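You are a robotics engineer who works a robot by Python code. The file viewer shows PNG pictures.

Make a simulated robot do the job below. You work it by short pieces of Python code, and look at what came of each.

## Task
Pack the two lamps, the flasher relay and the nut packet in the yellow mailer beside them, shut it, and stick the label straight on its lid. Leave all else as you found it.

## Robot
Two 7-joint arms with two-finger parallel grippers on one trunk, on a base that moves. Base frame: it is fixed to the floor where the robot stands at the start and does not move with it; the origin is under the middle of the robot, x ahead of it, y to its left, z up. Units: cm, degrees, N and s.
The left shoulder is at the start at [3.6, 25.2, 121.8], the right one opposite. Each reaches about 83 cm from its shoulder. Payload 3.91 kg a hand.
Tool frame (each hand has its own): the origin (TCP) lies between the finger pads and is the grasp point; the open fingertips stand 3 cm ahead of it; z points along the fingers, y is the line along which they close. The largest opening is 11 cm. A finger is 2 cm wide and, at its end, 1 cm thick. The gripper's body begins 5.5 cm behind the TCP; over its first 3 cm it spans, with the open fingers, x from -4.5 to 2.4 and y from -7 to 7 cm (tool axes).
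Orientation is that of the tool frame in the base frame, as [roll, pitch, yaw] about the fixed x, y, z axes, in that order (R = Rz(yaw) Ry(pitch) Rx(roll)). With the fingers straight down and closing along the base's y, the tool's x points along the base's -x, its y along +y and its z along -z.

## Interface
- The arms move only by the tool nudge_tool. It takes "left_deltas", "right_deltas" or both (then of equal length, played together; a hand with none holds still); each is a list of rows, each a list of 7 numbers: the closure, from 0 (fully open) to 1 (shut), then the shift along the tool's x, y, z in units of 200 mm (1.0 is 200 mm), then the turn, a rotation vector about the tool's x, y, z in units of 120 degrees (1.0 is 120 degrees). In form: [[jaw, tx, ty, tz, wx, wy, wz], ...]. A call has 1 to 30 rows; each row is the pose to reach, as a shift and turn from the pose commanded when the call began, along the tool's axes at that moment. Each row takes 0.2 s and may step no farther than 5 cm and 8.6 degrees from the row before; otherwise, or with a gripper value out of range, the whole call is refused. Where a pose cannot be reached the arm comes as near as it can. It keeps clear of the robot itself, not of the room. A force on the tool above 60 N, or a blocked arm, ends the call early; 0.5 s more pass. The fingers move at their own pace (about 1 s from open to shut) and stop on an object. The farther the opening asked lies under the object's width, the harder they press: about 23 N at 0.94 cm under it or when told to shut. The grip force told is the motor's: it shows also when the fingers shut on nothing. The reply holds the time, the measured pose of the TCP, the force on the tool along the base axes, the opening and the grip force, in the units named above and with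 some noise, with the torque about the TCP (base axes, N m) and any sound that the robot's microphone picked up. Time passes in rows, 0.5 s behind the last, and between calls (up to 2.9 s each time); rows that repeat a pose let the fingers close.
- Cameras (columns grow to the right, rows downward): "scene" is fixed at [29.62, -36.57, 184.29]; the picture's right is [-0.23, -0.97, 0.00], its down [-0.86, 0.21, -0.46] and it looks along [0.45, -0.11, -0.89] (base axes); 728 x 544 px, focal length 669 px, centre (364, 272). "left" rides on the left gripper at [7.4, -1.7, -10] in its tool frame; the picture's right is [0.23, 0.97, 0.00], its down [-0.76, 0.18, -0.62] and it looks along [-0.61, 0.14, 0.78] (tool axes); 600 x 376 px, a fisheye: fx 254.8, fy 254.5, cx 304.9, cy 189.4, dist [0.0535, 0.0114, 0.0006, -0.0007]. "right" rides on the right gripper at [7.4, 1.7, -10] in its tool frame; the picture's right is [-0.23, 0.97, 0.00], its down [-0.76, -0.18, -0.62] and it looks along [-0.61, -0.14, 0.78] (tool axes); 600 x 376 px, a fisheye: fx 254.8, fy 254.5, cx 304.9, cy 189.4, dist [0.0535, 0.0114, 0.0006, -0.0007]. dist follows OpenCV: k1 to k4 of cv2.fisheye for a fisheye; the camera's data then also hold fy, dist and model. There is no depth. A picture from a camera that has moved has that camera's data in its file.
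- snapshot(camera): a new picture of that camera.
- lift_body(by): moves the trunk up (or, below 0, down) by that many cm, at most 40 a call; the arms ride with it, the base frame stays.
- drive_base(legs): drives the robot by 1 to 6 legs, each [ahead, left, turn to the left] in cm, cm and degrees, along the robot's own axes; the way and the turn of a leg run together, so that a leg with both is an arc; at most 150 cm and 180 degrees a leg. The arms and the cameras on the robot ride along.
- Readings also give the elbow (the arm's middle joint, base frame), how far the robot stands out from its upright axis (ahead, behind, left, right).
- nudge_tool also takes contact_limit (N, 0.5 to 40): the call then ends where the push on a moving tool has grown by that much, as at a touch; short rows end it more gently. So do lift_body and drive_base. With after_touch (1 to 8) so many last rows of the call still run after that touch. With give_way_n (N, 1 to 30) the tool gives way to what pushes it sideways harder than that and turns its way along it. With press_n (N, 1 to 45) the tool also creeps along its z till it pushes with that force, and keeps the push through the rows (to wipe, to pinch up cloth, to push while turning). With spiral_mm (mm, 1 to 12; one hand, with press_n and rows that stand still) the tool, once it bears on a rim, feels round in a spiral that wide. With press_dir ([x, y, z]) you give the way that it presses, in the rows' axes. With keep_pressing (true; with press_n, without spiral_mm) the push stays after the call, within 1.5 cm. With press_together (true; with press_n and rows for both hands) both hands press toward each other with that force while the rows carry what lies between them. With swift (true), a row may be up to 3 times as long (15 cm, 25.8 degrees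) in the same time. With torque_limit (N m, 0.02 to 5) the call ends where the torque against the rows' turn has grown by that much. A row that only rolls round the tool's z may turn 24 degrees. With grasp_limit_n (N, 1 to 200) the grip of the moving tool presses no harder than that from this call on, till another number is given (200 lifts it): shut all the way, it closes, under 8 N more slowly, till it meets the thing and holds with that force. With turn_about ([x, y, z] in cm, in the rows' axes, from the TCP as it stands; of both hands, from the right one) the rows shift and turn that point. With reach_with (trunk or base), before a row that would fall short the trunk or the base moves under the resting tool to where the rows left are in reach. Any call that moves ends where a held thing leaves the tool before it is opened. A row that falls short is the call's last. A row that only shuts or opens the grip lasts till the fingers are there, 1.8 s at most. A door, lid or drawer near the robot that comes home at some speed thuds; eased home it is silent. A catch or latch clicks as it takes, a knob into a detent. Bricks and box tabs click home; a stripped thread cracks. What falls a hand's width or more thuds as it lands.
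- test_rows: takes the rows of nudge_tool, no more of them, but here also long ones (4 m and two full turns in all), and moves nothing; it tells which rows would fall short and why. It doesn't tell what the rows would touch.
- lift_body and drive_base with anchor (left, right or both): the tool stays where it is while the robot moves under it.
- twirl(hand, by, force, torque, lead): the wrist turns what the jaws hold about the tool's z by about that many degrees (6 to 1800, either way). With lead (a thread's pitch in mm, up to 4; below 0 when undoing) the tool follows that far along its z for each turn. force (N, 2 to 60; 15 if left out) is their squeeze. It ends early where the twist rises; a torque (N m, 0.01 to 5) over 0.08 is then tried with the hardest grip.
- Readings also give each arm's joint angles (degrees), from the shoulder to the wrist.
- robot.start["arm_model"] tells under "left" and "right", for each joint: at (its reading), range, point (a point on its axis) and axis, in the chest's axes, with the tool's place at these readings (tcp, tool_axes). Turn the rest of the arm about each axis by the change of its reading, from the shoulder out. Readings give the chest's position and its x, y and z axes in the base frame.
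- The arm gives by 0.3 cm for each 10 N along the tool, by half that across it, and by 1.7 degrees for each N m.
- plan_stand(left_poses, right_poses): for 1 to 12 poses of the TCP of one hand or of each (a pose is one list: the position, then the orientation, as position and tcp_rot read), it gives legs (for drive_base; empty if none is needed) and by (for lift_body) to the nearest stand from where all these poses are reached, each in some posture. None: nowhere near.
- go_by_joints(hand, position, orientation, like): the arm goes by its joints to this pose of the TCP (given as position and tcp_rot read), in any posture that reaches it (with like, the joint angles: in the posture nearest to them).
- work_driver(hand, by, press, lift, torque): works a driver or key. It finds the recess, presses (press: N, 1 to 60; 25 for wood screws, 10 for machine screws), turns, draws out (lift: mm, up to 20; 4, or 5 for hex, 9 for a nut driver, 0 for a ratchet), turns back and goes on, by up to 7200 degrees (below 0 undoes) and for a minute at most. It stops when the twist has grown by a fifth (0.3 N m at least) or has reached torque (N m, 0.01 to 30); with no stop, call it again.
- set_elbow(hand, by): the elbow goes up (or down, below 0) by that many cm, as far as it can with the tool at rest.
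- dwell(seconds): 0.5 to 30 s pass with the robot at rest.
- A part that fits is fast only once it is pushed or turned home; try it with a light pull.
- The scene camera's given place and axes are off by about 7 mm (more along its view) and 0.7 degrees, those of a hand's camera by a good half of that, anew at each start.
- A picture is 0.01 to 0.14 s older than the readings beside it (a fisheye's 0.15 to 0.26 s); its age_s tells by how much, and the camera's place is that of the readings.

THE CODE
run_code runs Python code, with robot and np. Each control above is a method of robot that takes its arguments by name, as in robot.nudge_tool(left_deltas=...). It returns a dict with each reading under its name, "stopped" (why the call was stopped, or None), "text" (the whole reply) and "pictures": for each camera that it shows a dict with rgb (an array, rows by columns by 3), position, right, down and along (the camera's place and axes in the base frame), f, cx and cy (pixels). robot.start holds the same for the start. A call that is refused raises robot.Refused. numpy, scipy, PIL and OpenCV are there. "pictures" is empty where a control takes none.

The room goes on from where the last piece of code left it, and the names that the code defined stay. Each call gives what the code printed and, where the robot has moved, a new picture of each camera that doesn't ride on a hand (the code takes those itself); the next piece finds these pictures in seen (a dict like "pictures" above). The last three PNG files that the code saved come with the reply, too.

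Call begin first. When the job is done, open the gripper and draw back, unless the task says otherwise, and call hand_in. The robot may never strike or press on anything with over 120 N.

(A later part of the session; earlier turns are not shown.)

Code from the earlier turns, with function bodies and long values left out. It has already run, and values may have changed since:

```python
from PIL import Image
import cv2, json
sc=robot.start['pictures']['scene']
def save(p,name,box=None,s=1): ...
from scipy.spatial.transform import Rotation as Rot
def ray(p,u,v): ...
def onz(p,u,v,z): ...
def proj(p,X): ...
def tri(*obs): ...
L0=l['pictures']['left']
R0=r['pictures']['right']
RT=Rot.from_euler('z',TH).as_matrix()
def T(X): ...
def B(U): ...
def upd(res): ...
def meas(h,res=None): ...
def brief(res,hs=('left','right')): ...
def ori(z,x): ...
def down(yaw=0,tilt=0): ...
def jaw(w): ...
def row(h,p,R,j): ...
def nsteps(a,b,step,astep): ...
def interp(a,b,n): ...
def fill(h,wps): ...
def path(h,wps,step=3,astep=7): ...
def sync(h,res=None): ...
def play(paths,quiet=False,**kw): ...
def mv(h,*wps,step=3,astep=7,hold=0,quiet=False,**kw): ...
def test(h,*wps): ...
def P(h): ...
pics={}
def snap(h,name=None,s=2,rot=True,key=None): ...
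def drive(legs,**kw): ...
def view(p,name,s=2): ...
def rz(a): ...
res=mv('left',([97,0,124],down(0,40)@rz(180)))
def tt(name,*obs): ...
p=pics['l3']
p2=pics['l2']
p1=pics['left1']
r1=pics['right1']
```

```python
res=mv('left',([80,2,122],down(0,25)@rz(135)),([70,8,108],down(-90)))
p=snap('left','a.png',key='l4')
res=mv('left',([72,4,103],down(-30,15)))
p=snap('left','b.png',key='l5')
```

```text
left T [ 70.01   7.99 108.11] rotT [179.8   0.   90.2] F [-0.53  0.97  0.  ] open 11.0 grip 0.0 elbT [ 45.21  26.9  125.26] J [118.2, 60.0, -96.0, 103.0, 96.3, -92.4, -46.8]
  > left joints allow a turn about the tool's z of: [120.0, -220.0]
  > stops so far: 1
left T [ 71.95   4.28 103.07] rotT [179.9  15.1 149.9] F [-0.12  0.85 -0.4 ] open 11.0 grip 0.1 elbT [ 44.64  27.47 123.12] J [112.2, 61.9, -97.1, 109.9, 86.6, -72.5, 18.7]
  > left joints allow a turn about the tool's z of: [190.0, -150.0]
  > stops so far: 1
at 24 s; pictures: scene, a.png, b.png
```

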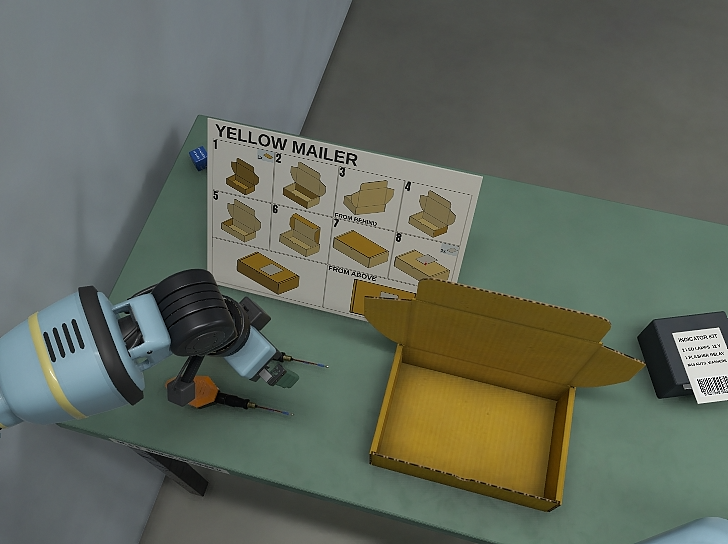

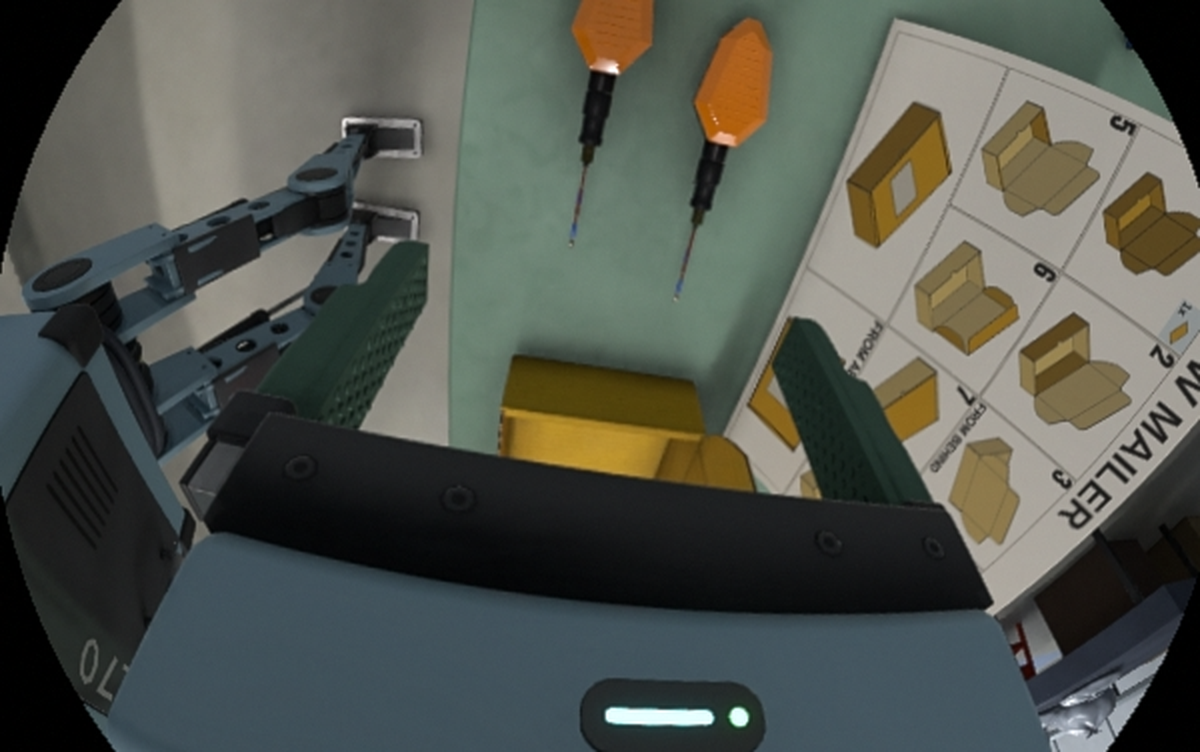

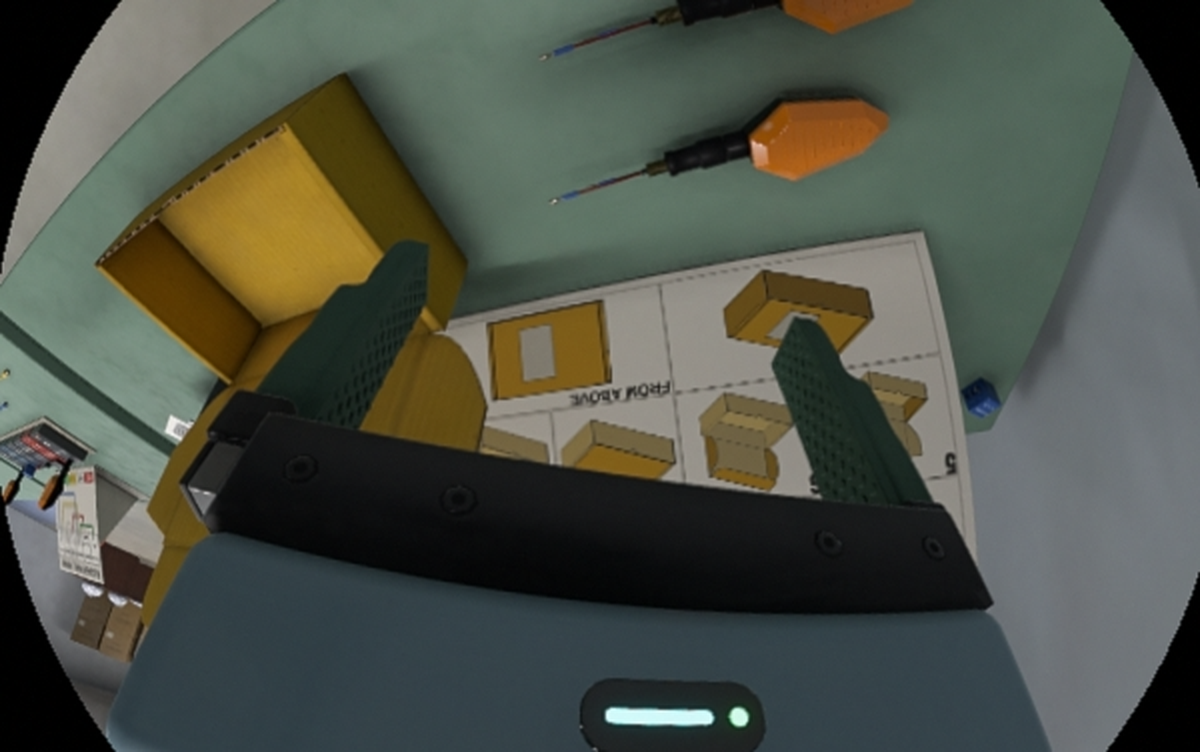

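```python
def rect(p,O,ex,ey,w,h,s=20):
    """render plane (table coords): origin O top-left, ex right, ey down; s px/cm"""
    xs,ys=np.meshgrid(np.arange(int(w*s))/s,np.arange(int(h*s))/s)
    X=np.array(O,float)+xs[...,None]*np.array(ex,float)+ys[...,None]*np.array(ey,float)
    d=X@RT.T-p['position']
    c0,c1,c2=d@p['right'],d@p['down'],d@p['along']
    if p.get('model')=='fisheye':
        r=np.hypot(c0,c1)+1e-9; th=np.arctan2(r,c2); k=p['dist']
        td=th*(1+k[0]*th**2+k[1]*th**4+k[2]*th**6+k[3]*th**8)
        U=p['cx']+p['f']*td*c0/r; V=p['cy']+p['fy']*td*c1/r
    else:
        U=p['cx']+p['f']*c0/c2; V=p['cy']+p['f']*c1/c2
    return cv2.remap(np.ascontiguousarray(p['rgb']),U.astype('f'),V.astype('f'),cv2.INTER_CUBIC)
p4=pics['l4'];p5=pics['l5']
a=tt('sheetBL',(p4,895/2,19/2),(p5,922/2,232/2),(p1,795/2,257/2))
tt('wire1',(p4,571/2,243/2),(p5,544/2,58/2),(p1,688/2,127/2))
tt('wire2',(p4,676/2,298/2),(p5,553/2,201/2),(p1,640/2,179/2))
tt('tip2',(p4,750/2,19/2),(p5,889/2,122/2),(p1,810/2,212/2))
tt('boxFLbot',(p4,513/2,355/2),(p5,344/2,73/2),(p1,568/2,50/2))
tt('boxBLbot',(p4,695/2,381/2),(p5,467/2,263/2))
tt('boxFLtop',(p4,501/2,405/2),(p5,287/2,122/2),(p1,557/2,95/2))
ey=np.array([87.3,0,80.5])-[103.3,0,106.2]; ey/=np.linalg.norm(ey)
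Image.fromarray(rect(p5,[103.3,24,106.2],[0,-1,0],ey,46,33,25)).save('a.png')
Image.fromarray(rect(pics['l3'],[103.3,24,106.2],[0,-1,0],ey,46,33,25)).save('b.png')
```

```text
sheetBL [87.28 21.9  81.44] [0.57 0.22 0.36]
wire1 [69.24  0.05 83.78] [0.35 0.08 0.35]
wire2 [78.   -2.71 83.8 ] [0.4  0.06 0.36]
tip2 [77.03 18.06 82.93] [0.43 0.36 0.24]
boxFLbot [ 66.06 -13.22  80.48] [0.15 0.07 0.14]
boxBLbot [ 83.61 -13.08  79.8 ] [0.28 0.28]
boxFLtop [ 66.03 -12.95  87.8 ] [0.15 0.03 0.16]
at 24 s; pictures: a.png, b.png
```

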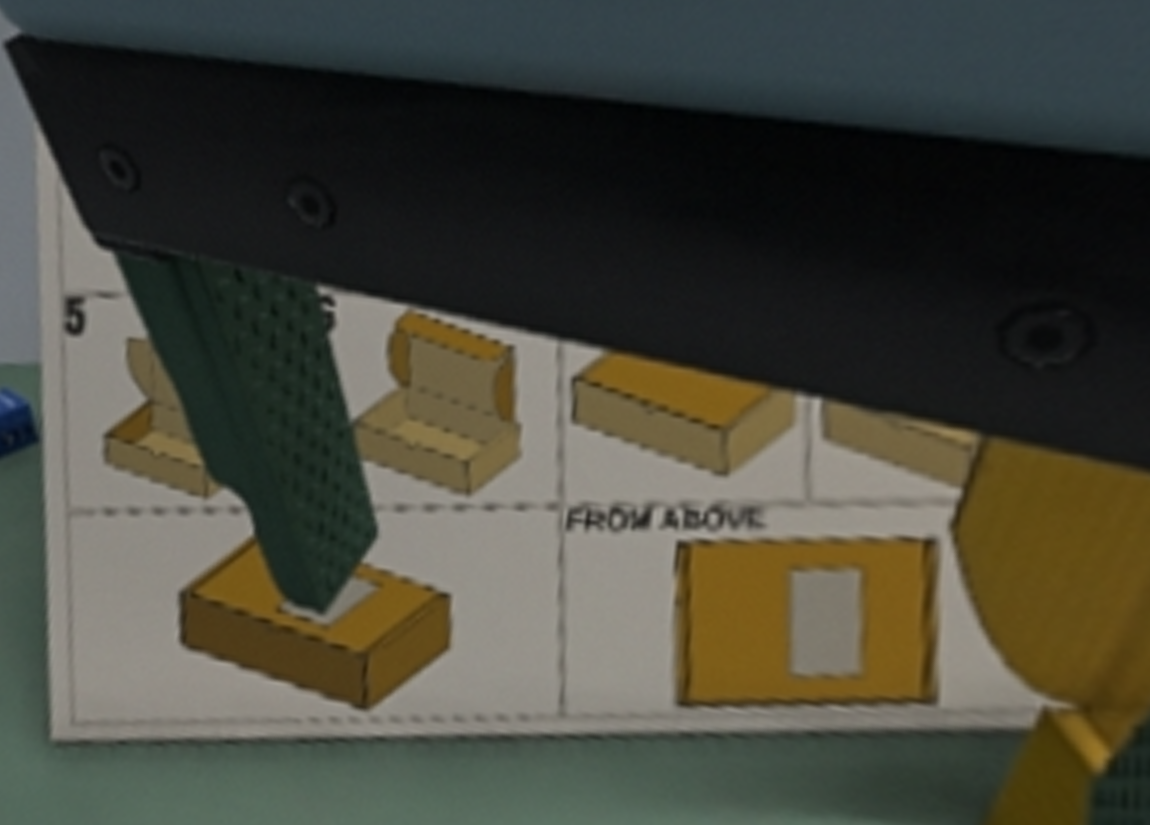

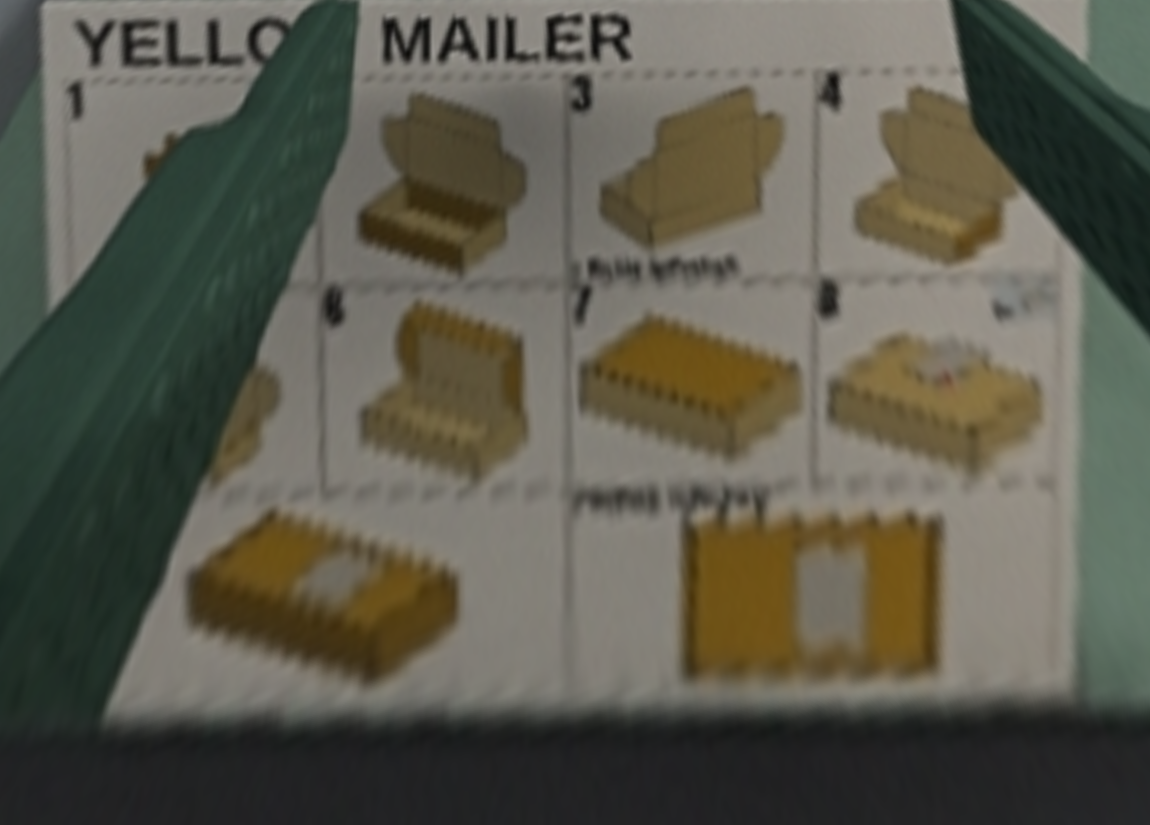

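```python
res=mv('left',([64,-2,108],down(-45,0)),quiet=True)
p=snap('left','a.png',key='l6')
res=mv('left',([72,-12,116],down(-135,0)),([76,-8,116],down(-175,0)),quiet=True)
p=snap('left','b.png',key='l7')
res=mv('left',([66,-15,112],down(-90,0)),([64,-16,110],down(0,0)),([64,-16,110],down(45,0)))
p=snap('left','c.png',key='l8')
```

```text
left T [ 63.88 -15.95 110.02] rotT [ 179.9    0.1 -134.6] F [0.13 0.18 0.4 ] open 11.0 grip 0.0 elbT [ 55.07  13.37 132.41] J [130.3, 29.5, -103.2, 111.4, 108.1, -81.8, 123.6]
  > left joints allow a turn about the tool's z of: [300.0, -50.0]
  > stops so far: 1
at 37 s; pictures: scene, a.png, b.png, c.png
```

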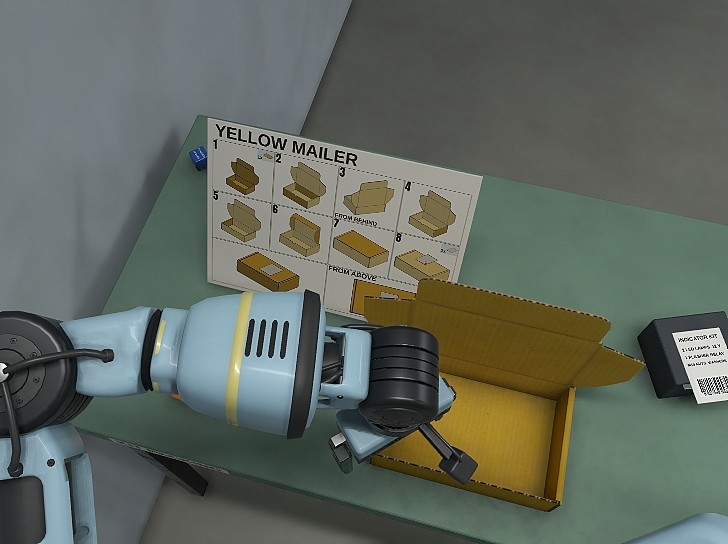

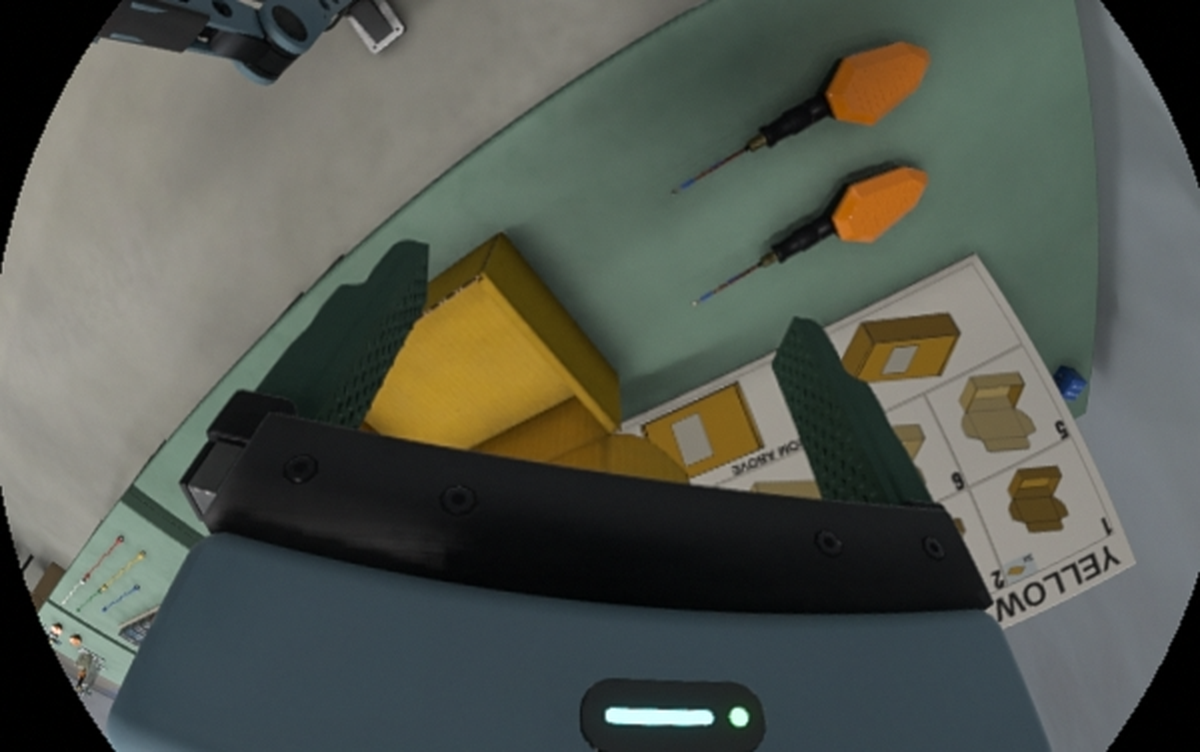

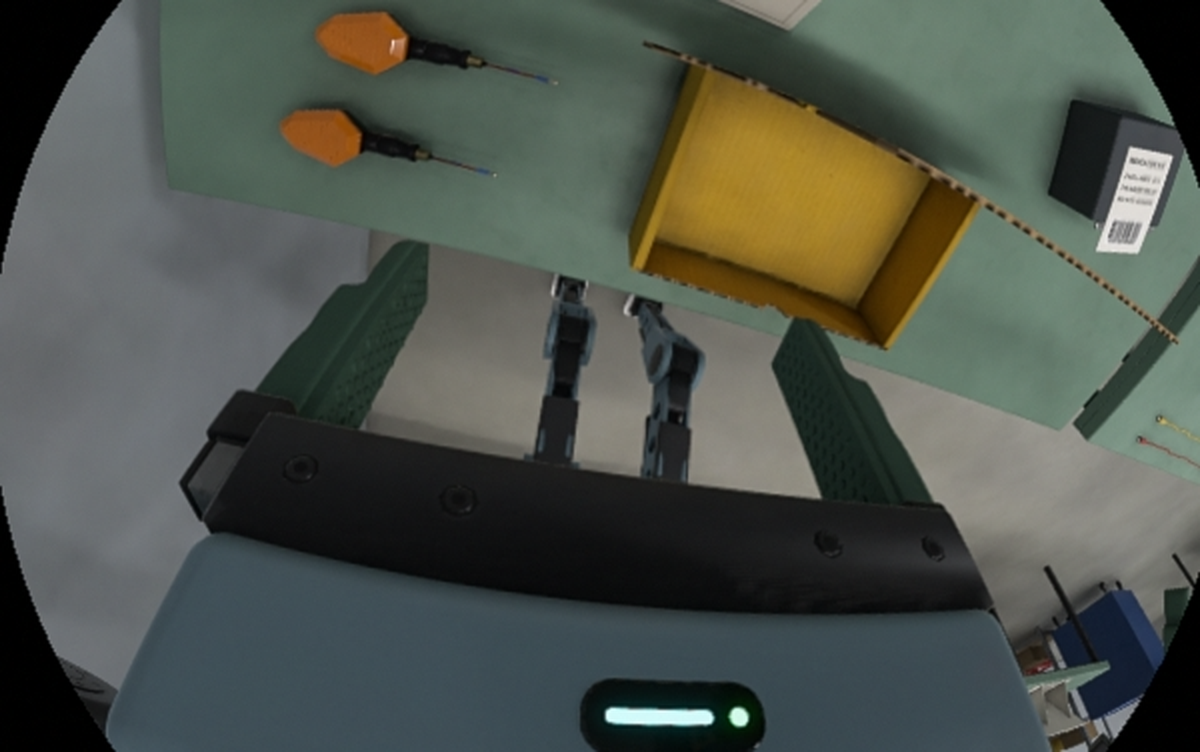

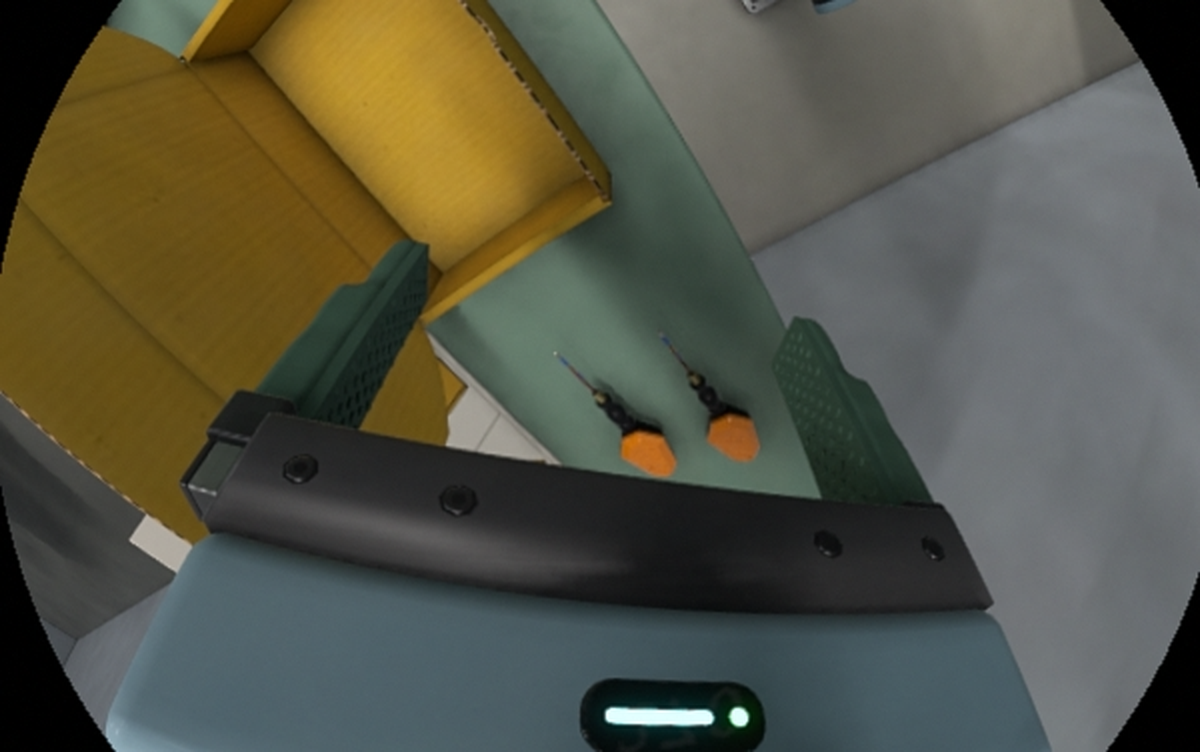

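```python
res=mv('left',([60,-5,112],down(-20,0)),([58,5,112],down(-90,0)),quiet=True)
res=mv('right',([66,-48,112],down(45,0)),hold=2,quiet=True)
p=snap('right','a.png',key='r2')
res=mv('right',([74,-48,116],down(110,0)),([74,-48,116],down(165,0)),hold=2,quiet=True)
p=snap('right','b.png',key='r3')
res=mv('right',([66,-44,112],down(90,0)),([64,-40,110],down(0,0)),([68,-42,110],down(-50,0)),hold=2)
p=snap('right','c.png',key='r4')
```

```text
right T [ 67.89 -41.98 110.  ] rotT [-180.     0.   129.9] F [-0.47 -0.6  -0.9 ] open 11.04 grip 0.0 elbT [ 52.09 -67.61 134.69] J [-44.8, 145.2, 65.5, 106.3, 110.8, -77.4, 113.9]
  > right joints allow a turn about the tool's z of: [60.0, -290.0]
  > stops so far: 1
at 56 s; pictures: scene, a.png, b.png, c.png
```

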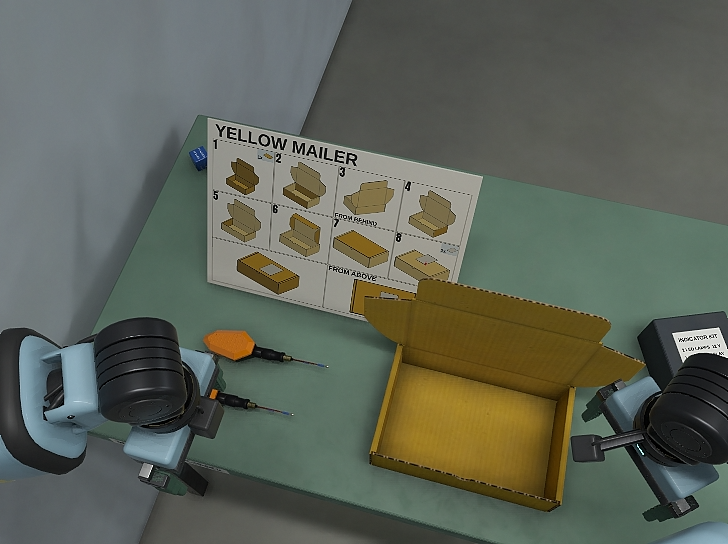

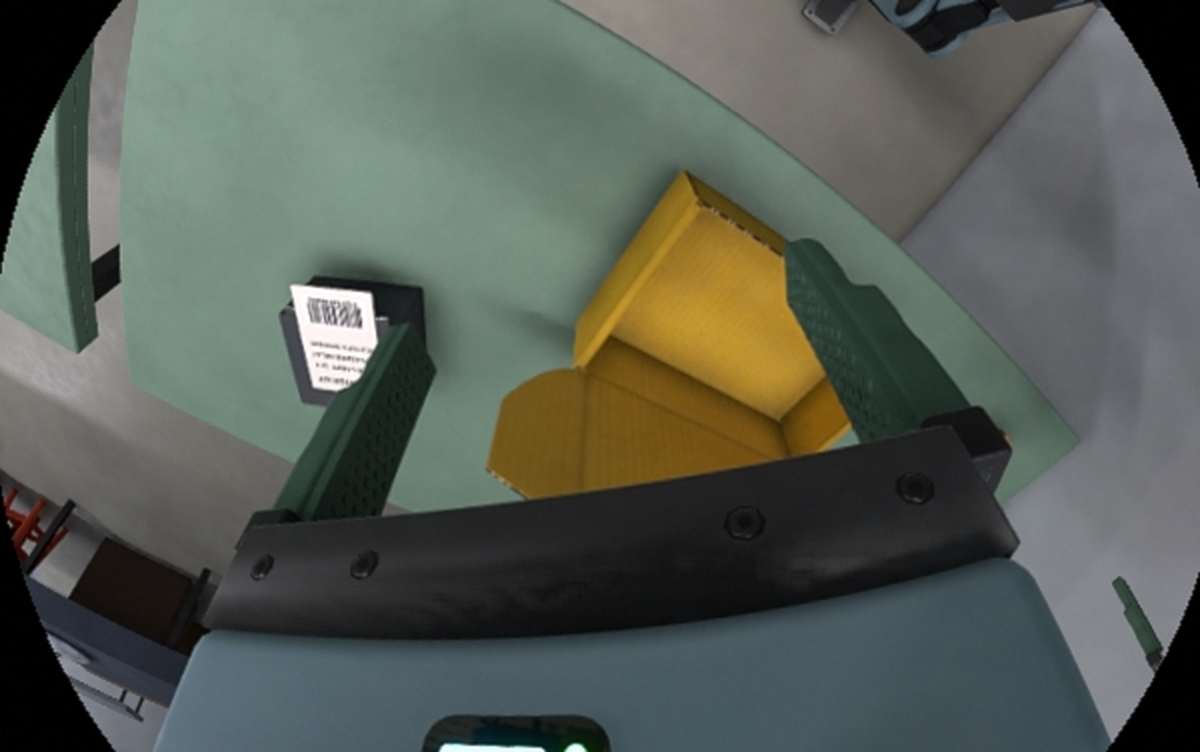

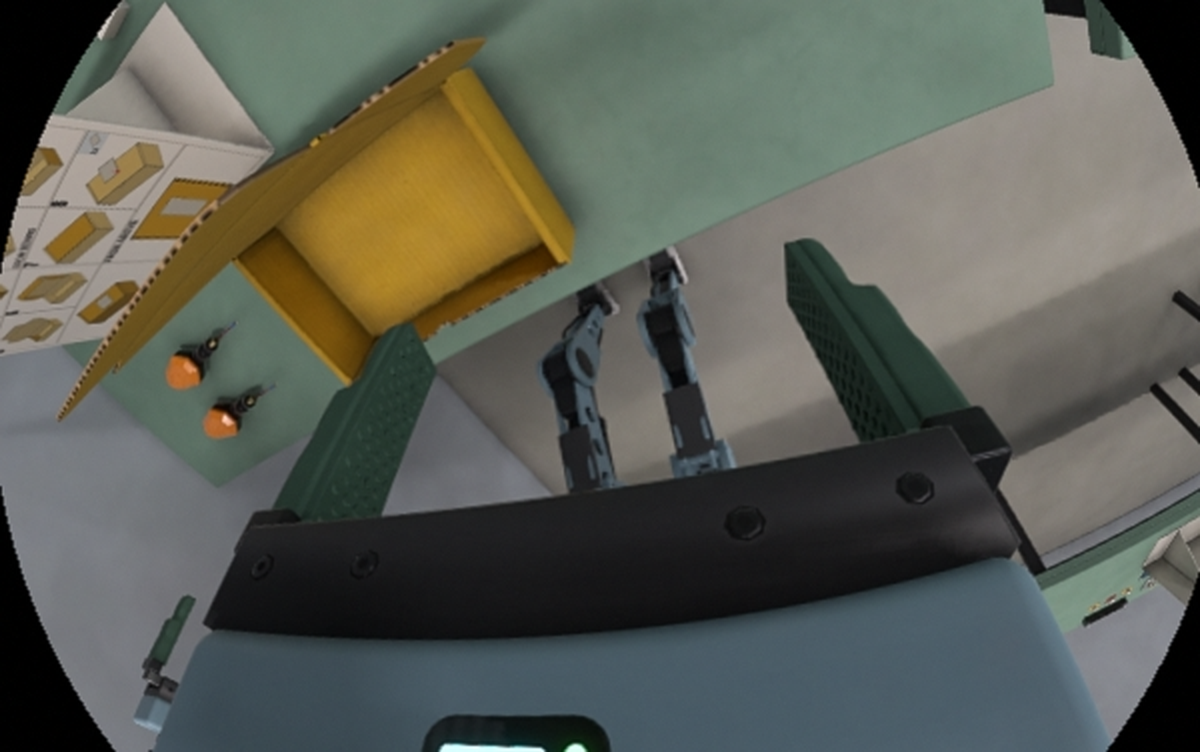

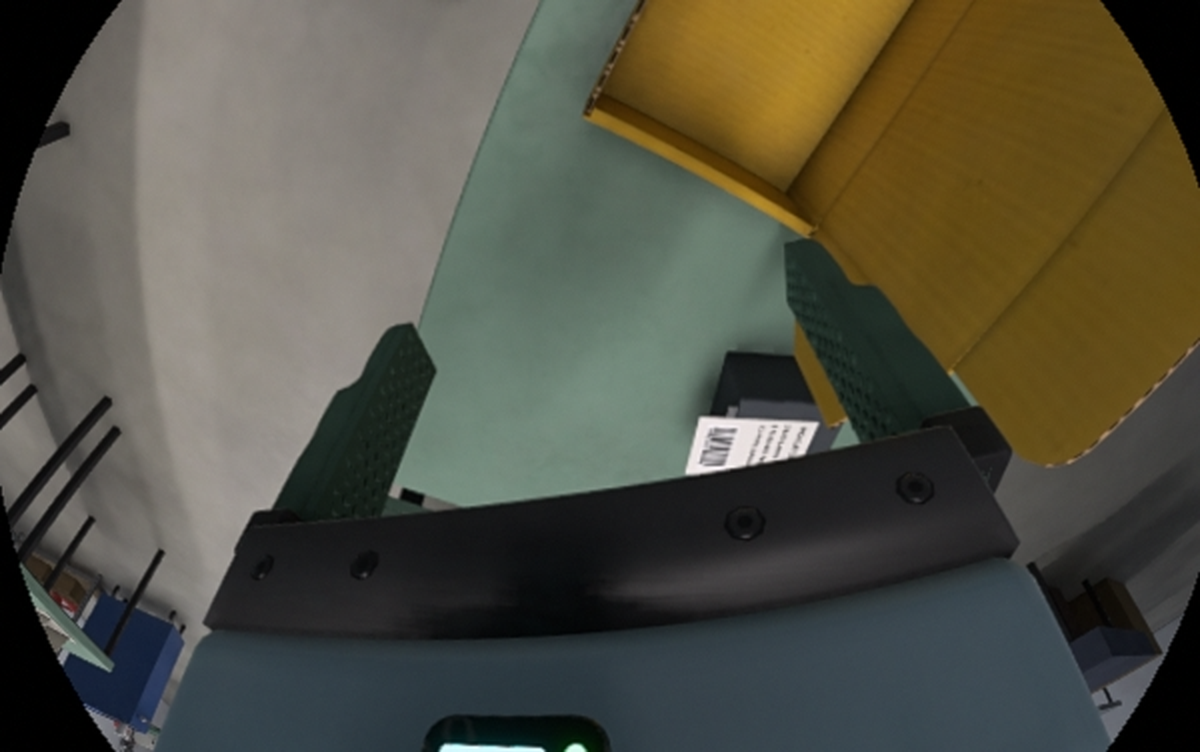

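```python
from scipy.optimize import least_squares
pics.update(sc=sc,L0=L0,R0=R0,r1=pics['right1'],l1=pics['left1'])
OBS={
'wire1':dict(sc=(292.5,414.25),L0=(104,425),l1=(688,127),l4=(571,243),l5=(544,58),l6=(675,191),l7=(494,174),l8=(662,335),r3=(274,385)),
'wire2':dict(sc=(327.5,366.5),l1=(640,179),l4=(676,298),l5=(553,201),l6=(694,303),l7=(555,83),l8=(556,353),r1=(1072,111),r3=(235,324),L0=(78,466)),
'shBL':dict(sc=(207,282),l1=(795,257),r1=(1140,145),l4=(895,19),l5=(922,232),l6=(975,254)),
'shTL':dict(sc=(207.75,118),l2=(206,372),l3=(250,218),l1=(751,460),l6=(1135,563),r1=(1159,327)),
'shTR':dict(sc=(483,176.75),l2=(786,471),l3=(861,332),l1=(460,411),l8=(130,541),r1=(964,369)),
'bFLt':dict(sc=(370,452.3),l1=(557,95),l4=(501,405),l5=(287,122),l6=(484,274),l7=(634,268),l8=(611,203),r1=(1071,56),r3=(346,386)),
'bFRt':dict(sc=(561.3,504.3),l1=(276,66),r1=(838,68),R0=(217,415),l5=(96,265),l7=(888,349),r3=(568,263),r4=(585,116)),
'bFLb':dict(sc=(369.3,463.3),l1=(568,50),l4=(513,355),l5=(344,73),l6=(502,232),r1=(1033,15),R0=(676,420)),
'bFRb':dict(sc=(550,511.7),l1=(306,23),r1=(809,23),R0=(279,339),r2=(685,170)),
'tFL':dict(sc=(50.5,417.5),l1=(1022,155),R0=(1122,455),l7=(169,188),r2=(1080,440),r3=(220,486)),
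'tFR':dict(l7=(1061,429),r1=(303,103),r3=(1053,84),l3=(1030,662)),
'tBR':dict(l3=(1084,318),l2=(1032,432),r1=(517,351),r2=(131,381)),
'tBL':dict(sc=(198.75,115),l3=(297,121),l2=(263,293)),
'inBR':dict(sc=(556.7,400.7),l1=(348,143),l5=(262,326),l7=(931,176),l8=(249,51),r2=(611,334),r4=(787,193)),
'inBL':dict(sc=(402.3,362),r1=(980,127),r2=(779,421),r3=(275,227),l8=(443,273)),
'labFL':dict(sc=(698.3,404),l7=(1096,251),r2=(372,292),r4=(699,417),l3=(979,537),r1=(667,226)),
'labBL':dict(sc=(672,333),l7=(1129,146),r4=(819,422),l3=(972,458),r1=(707,268)),
'labFR':dict(l7=(1139,253),r2=(290,285),r1=(614,252),l3=(1013,521),l1=(180,194)),
'labBR':dict(sc=(719.3,327.7),l7=(1173,155),r1=(655,291),l3=(1008,442)),
'relay':dict(sc=(198,154.3),l3=(299,200),l2=(258,364),l5=(980,401),l6=(1071,387)),
}
def camof(k): return 'scene' if k=='sc' else ('left' if k[0] in 'lL' else 'right')
def corr(p,c):
    M=np.column_stack([p['right'],p['down'],p['along']]); M=Rot.from_matrix(M).as_matrix()
    q=dict(p); q['position']=p['position']+M@c[3:6]; M2=M@Rot.from_rotvec(np.radians(c[:3])).as_matrix()
    q['right'],q['down'],q['along']=M2.T; return q
names=list(OBS); keys=sorted({k for o in OBS.values() for k in o})
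def uv(k,o): return np.array(o)/(1 if k=='sc' else 2)
X0=np.array([tri(*[(pics[k],*uv(k,o)) for k,o in OBS[n].items()])[0] for n in names])
def resid(x,show=False):
    C=dict(zip(['scene','left','right'],x[:18].reshape(3,6))); D=x[18:18+6*len(keys)].reshape(-1,6); X=x[18+6*len(keys):].reshape(-1,3)
    Q={k:corr(pics[k],C[camof(k)]+D[i]) for i,k in enumerate(keys)}
    out=[]
    for n,Xn in zip(names,X):
        es={k:proj(Q[k],Xn)-uv(k,o) for k,o in OBS[n].items()}
        for e in es.values(): out+=list(e/0.6)
        if show: print(n,T(Xn),{k:round(float(np.linalg.norm(e)),1) for k,e in es.items()})
    out+=list(x[:18]/np.array([.6]*3+[.7]*3+([.4]*3+[.4]*3)*2)); out+=list((D/np.array([.1]*3+[.06]*3)).ravel())
    return np.array(out)
x0=np.r_[np.zeros(18+6*len(keys)),X0.ravel()]
sol=least_squares(resid,x0,loss='soft_l1')
resid(sol.x,True); print(sol.x[:18].reshape(3,6))
CAL=dict(zip(['scene','left','right'],sol.x[:18].reshape(3,6)))
```

```text
wire1 [69.12  0.17 83.88] {'sc': 0.3, 'L0': 0.9, 'l1': 1.3, 'l4': 0.3, 'l5': 0.1, 'l6': 0.7, 'l7': 0.6, 'l8': 1.1, 'r3': 0.5}
wire2 [77.94 -2.82 83.88] {'sc': 0.3, 'l1': 0.6, 'l4': 0.8, 'l5': 0.1, 'l6': 0.5, 'l7': 0.3, 'l8': 0.9, 'r1': 1.0, 'r3': 0.6, 'L0': 0.5}
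shBL [88.07 22.21 81.23] {'sc': 0.3, 'l1': 0.4, 'r1': 0.4, 'l4': 1.5, 'l5': 0.4, 'l6': 0.4}
shTL [103.33  22.18 106.85] {'sc': 0.7, 'l2': 0.3, 'l3': 0.3, 'l1': 0.8, 'l6': 0.2, 'r1': 0.4}
shTR [103.34 -19.55 106.75] {'sc': 0.4, 'l2': 0.1, 'l3': 0.3, 'l1': 0.8, 'l8': 1.0, 'r1': 0.5}
bFLt [ 65.78 -13.11  87.85] {'sc': 0.4, 'l1': 0.7, 'l4': 0.1, 'l5': 0.8, 'l6': 0.4, 'l7': 1.0, 'l8': 0.2, 'r1': 0.6, 'r3': 0.7}
bFRt [ 65.95 -40.43  87.96] {'sc': 1.2, 'l1': 0.8, 'r1': 0.5, 'R0': 0.1, 'l5': 0.6, 'l7': 0.2, 'r3': 0.1, 'r4': 0.3}
bFLb [ 65.76 -13.17  80.52] {'sc': 1.2, 'l1': 0.3, 'l4': 0.9, 'l5': 0.3, 'l6': 0.3, 'r1': 0.3, 'R0': 0.2}
bFRb [ 65.86 -40.52  80.64] {'sc': 0.8, 'l1': 0.7, 'r1': 0.6, 'R0': 2.3, 'r2': 0.4}
tFL [59.43 37.85 80.04] {'sc': 0.5, 'l1': 0.4, 'R0': 0.2, 'l7': 1.1, 'r2': 0.9, 'r3': 1.7}
tFR [ 60.17 -91.44  79.99] {'l7': 0.3, 'r1': 2.2, 'r3': 0.3, 'l3': 0.6}
tBR [124.19 -91.22  80.06] {'l3': 0.4, 'l2': 0.2, 'r1': 0.5, 'r2': 0.3}
tBL [123.62  38.15  80.01] {'sc': 0.2, 'l3': 0.4, 'l2': 1.0}
inBR [ 82.64 -38.96  81.47] {'sc': 1.5, 'l1': 0.4, 'l5': 0.9, 'l7': 1.1, 'l8': 0.3, 'r2': 8.5, 'r4': 2.1}
inBL [ 82.82 -14.01  80.82] {'sc': 0.2, 'r1': 0.6, 'r2': 0.5, 'r3': 0.3, 'l8': 0.3}
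labFL [ 85.37 -58.29  87.75] {'sc': 0.3, 'l7': 0.6, 'r2': 0.4, 'r4': 0.2, 'l3': 0.4, 'r1': 0.4}
labBL [ 95.86 -53.78  87.91] {'sc': 0.0, 'l7': 0.0, 'r4': 0.2, 'l3': 0.4, 'r1': 0.1}
labFR [ 88.2  -65.23  87.94] {'l7': 0.4, 'r2': 0.7, 'r1': 0.5, 'l3': 1.4, 'l1': 0.8}
labBR [ 98.77 -60.97  87.82] {'sc': 0.4, 'l7': 0.1, 'r1': 1.8, 'l3': 0.3}
relay [112.87  33.31  82.2 ] {'sc': 0.9, 'l3': 1.9, 'l2': 0.9, 'l5': 0.9, 'l6': 0.5}
[[ 0.   -0.21 -0.06  0.52 -1.29 -0.07]
 [ 0.04 -0.18  0.49  0.02  0.24 -0.51]
 [-0.32  0.1   0.14  0.4  -0.2   0.01]]
at 56 s; pictures: none, as the robot has not moved
```

```python
raw=dict(pics)
for k in keys: pics[k]=corr(raw[k],CAL[camof(k)])
def snap(h,name=None,s=2,key=None,box=None):
    q=robot.snapshot(camera=h)['pictures'][h]
    p=corr(q,CAL[h])
    if key: pics[key]=p; raw[key]=q
    if name: save(p,name,s=s,box=box)
    return p
def t2(name,**o):
    X,e=tri(*[(pics[k],*(np.array(v)/(1 if k.startswith('s') else 2))) for k,v in o.items()]); print(name,T(X),e); return T(X)
def top(p,u0,u1,v0,v1,z,s=25,name=None,grid=True):
    im=rect(p,[u1,v1,z],[0,-1,0],[-1,0,0],v1-v0,u1-u0,s).copy()
    if grid:
        for u in range(int(np.ceil(u0)),int(u1)+1):
            y=int((u1-u)*s); cv2.line(im,(0,y),(10 if u%5 else 20,y),(255,255,255),1)
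            if u%5==0: cv2.putText(im,str(u),(22,y+4),0,.45,(255,255,255),1)
        for v in range(int(np.ceil(v0)),int(v1)+1):
            x=int((v1-v)*s); cv2.line(im,(x,0),(x,10 if v%5 else 20),(255,255,255),1)
            if v%5==0: cv2.putText(im,str(v),(x-10,34),0,.45,(255,255,255),1)
    if name: Image.fromarray(im).save(name)
    return im
t2('brass2',l4=(698,216),l5=(656,168),l6=(767,260),l7=(476,62),sc=(988/4+40,233/4+300))
t2('brass1',l4=(587,153),l5=(666,16),l6=(757,143),l7=(423,155),sc=(845/4+40,420/4+300))
t2('tip2',l4=(750,19),l5=(889,122),l6=(927,179),l7=(316,35),sc=(655/4+40,160/4+300))
t2('tip1',l6=(930,57),l7=(280,125),sc=(502/4+40,342/4+300))
res=mv('left',([54,8,100],down(-90,0)),([50,10,92],down(0,25)),hold=2)
p=snap('left','a.png',key='l9')
top(pics['l7'],60,85,-8,26,83,name='b.png');
```

```text
brass2 [77.97  3.9  82.63] [0.28 0.12 0.16 0.18 0.15]
brass1 [69.04  6.86 82.88] [0.31 0.03 0.15 0.21 0.11]
tip2 [77.6  18.36 82.63] [0.61 0.26 0.44 0.32 0.21]
tip1 [69.07 21.58 82.1 ] [0.37 0.12 0.38]
left OFF by 4.87 49.7
left T [52.37  9.01 96.14] rotT [175.1  11.4 130.8] F [ 0.04  0.14 -0.9 ] open 11.0 grip 0.1 elbT [ 28.21  33.11 120.6 ] J [102.3, 92.9, -101.8, 143.9, 70.6, -69.0, 5.1]
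  > left hand out of reach, approached as far as the arm can: row 12 (row 12: joint 4 at its end (1 is at the shoulder); short by 0.4 cm and 3.0 degrees)
  > left joints allow a turn about the tool's z of: [170.0, -160.0]
  > stops so far: 1
at 59 s; pictures: scene, a.png, b.png
```

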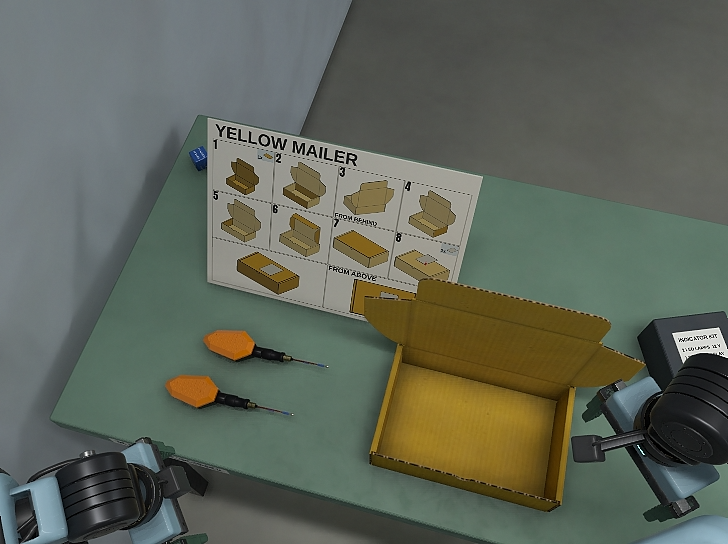

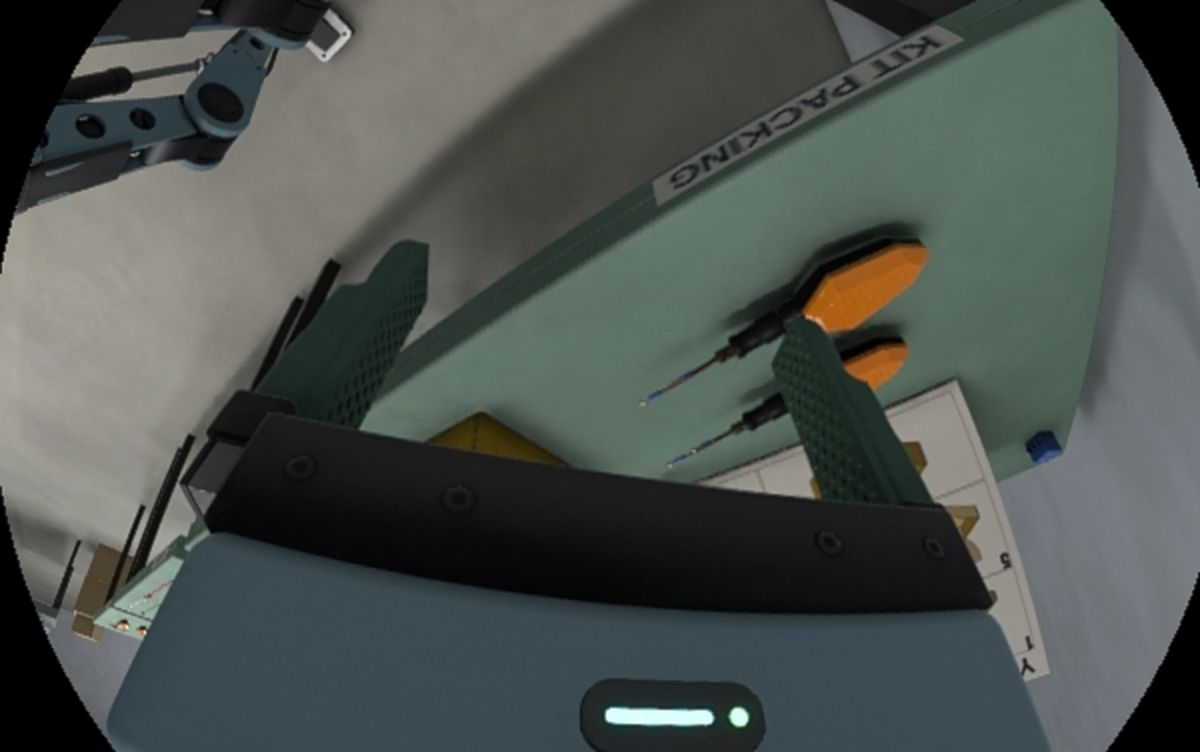

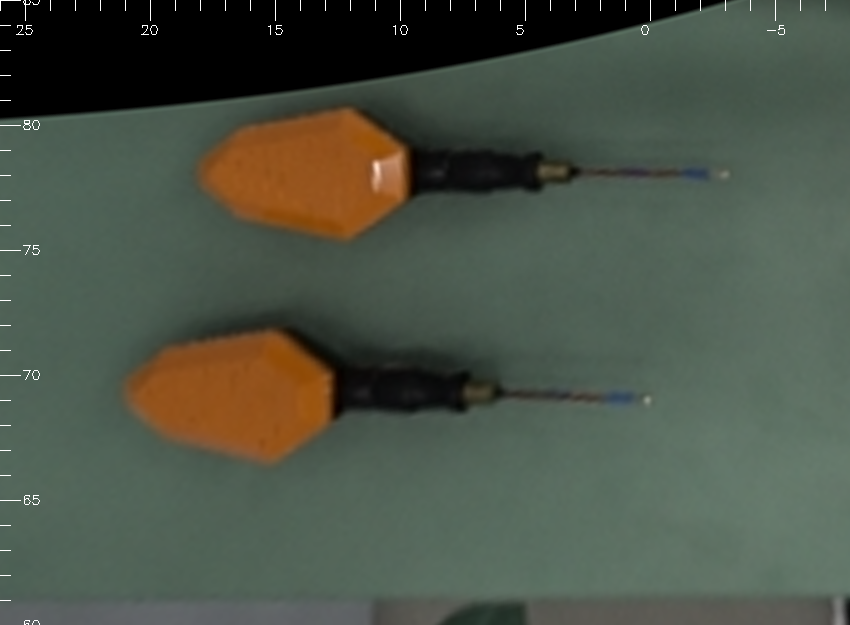

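```python
t2('Rwingtip',sc=(916/3+340,315/3+260),l1=(234,273),l7=(1177,340),r2=(486,468))
t2('Lwingtip',sc=(75/3+340,110/3+260),l7=(644,43),r3=(59,418),r1=(1097,253),l1=(568,330))
t2('lidTR',sc=(786/3+340,250/3+260),l1=(274,305),r4=(951,371))
t2('lidTL',sc=(222/3+340,118/3+260),l1=(501,342),r1=(1066,275))
def front(p,u,v0,v1,z0,z1,s=25,name=None,lean=0):
    im=rect(p,[u+(z1-88)*lean,v1,z1],[0,-1,0],[-lean,0,-1],v1-v0,z1-z0,s).copy()
    for z in range(int(np.ceil(z0)),int(z1)+1):
        y=int((z1-z)*s); cv2.line(im,(0,y),(10 if z%5 else 20,y),(255,255,255),1)
        if z%5==0: cv2.putText(im,str(z),(22,y+4),0,.45,(255,255,255),1)
    for v in range(int(np.ceil(v0)),int(v1)+1):
        x=int((v1-v)*s); cv2.line(im,(x,0),(x,10 if v%5 else 20),(255,255,255),1)
        if v%5==0: cv2.putText(im,str(v),(x-10,34),0,.45,(255,255,255),1)
    if name: Image.fromarray(im).save(name)
front(pics['r1'],83,-50,-4,79,114,name='a.png',lean=0.02)
front(pics['l1'],83,-50,-4,79,114,name='b.png',lean=0.02)
top(pics['sc'],62,88,-46,-8,87.9,s=30,name='c.png');
```

```text
Rwingtip [ 82.42 -45.91 103.95] [1.01 1.9  3.45 1.23]
Lwingtip [ 82.8   -7.4  103.82] [0.79 0.41 3.79 1.84 1.52]
lidTR [ 83.11 -38.98 104.94] [0.03 0.06 0.08]
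lidTL [ 83.01 -14.21 104.39] [0.23 0.29 0.42]
at 59 s; pictures: a.png, b.png, c.png
```

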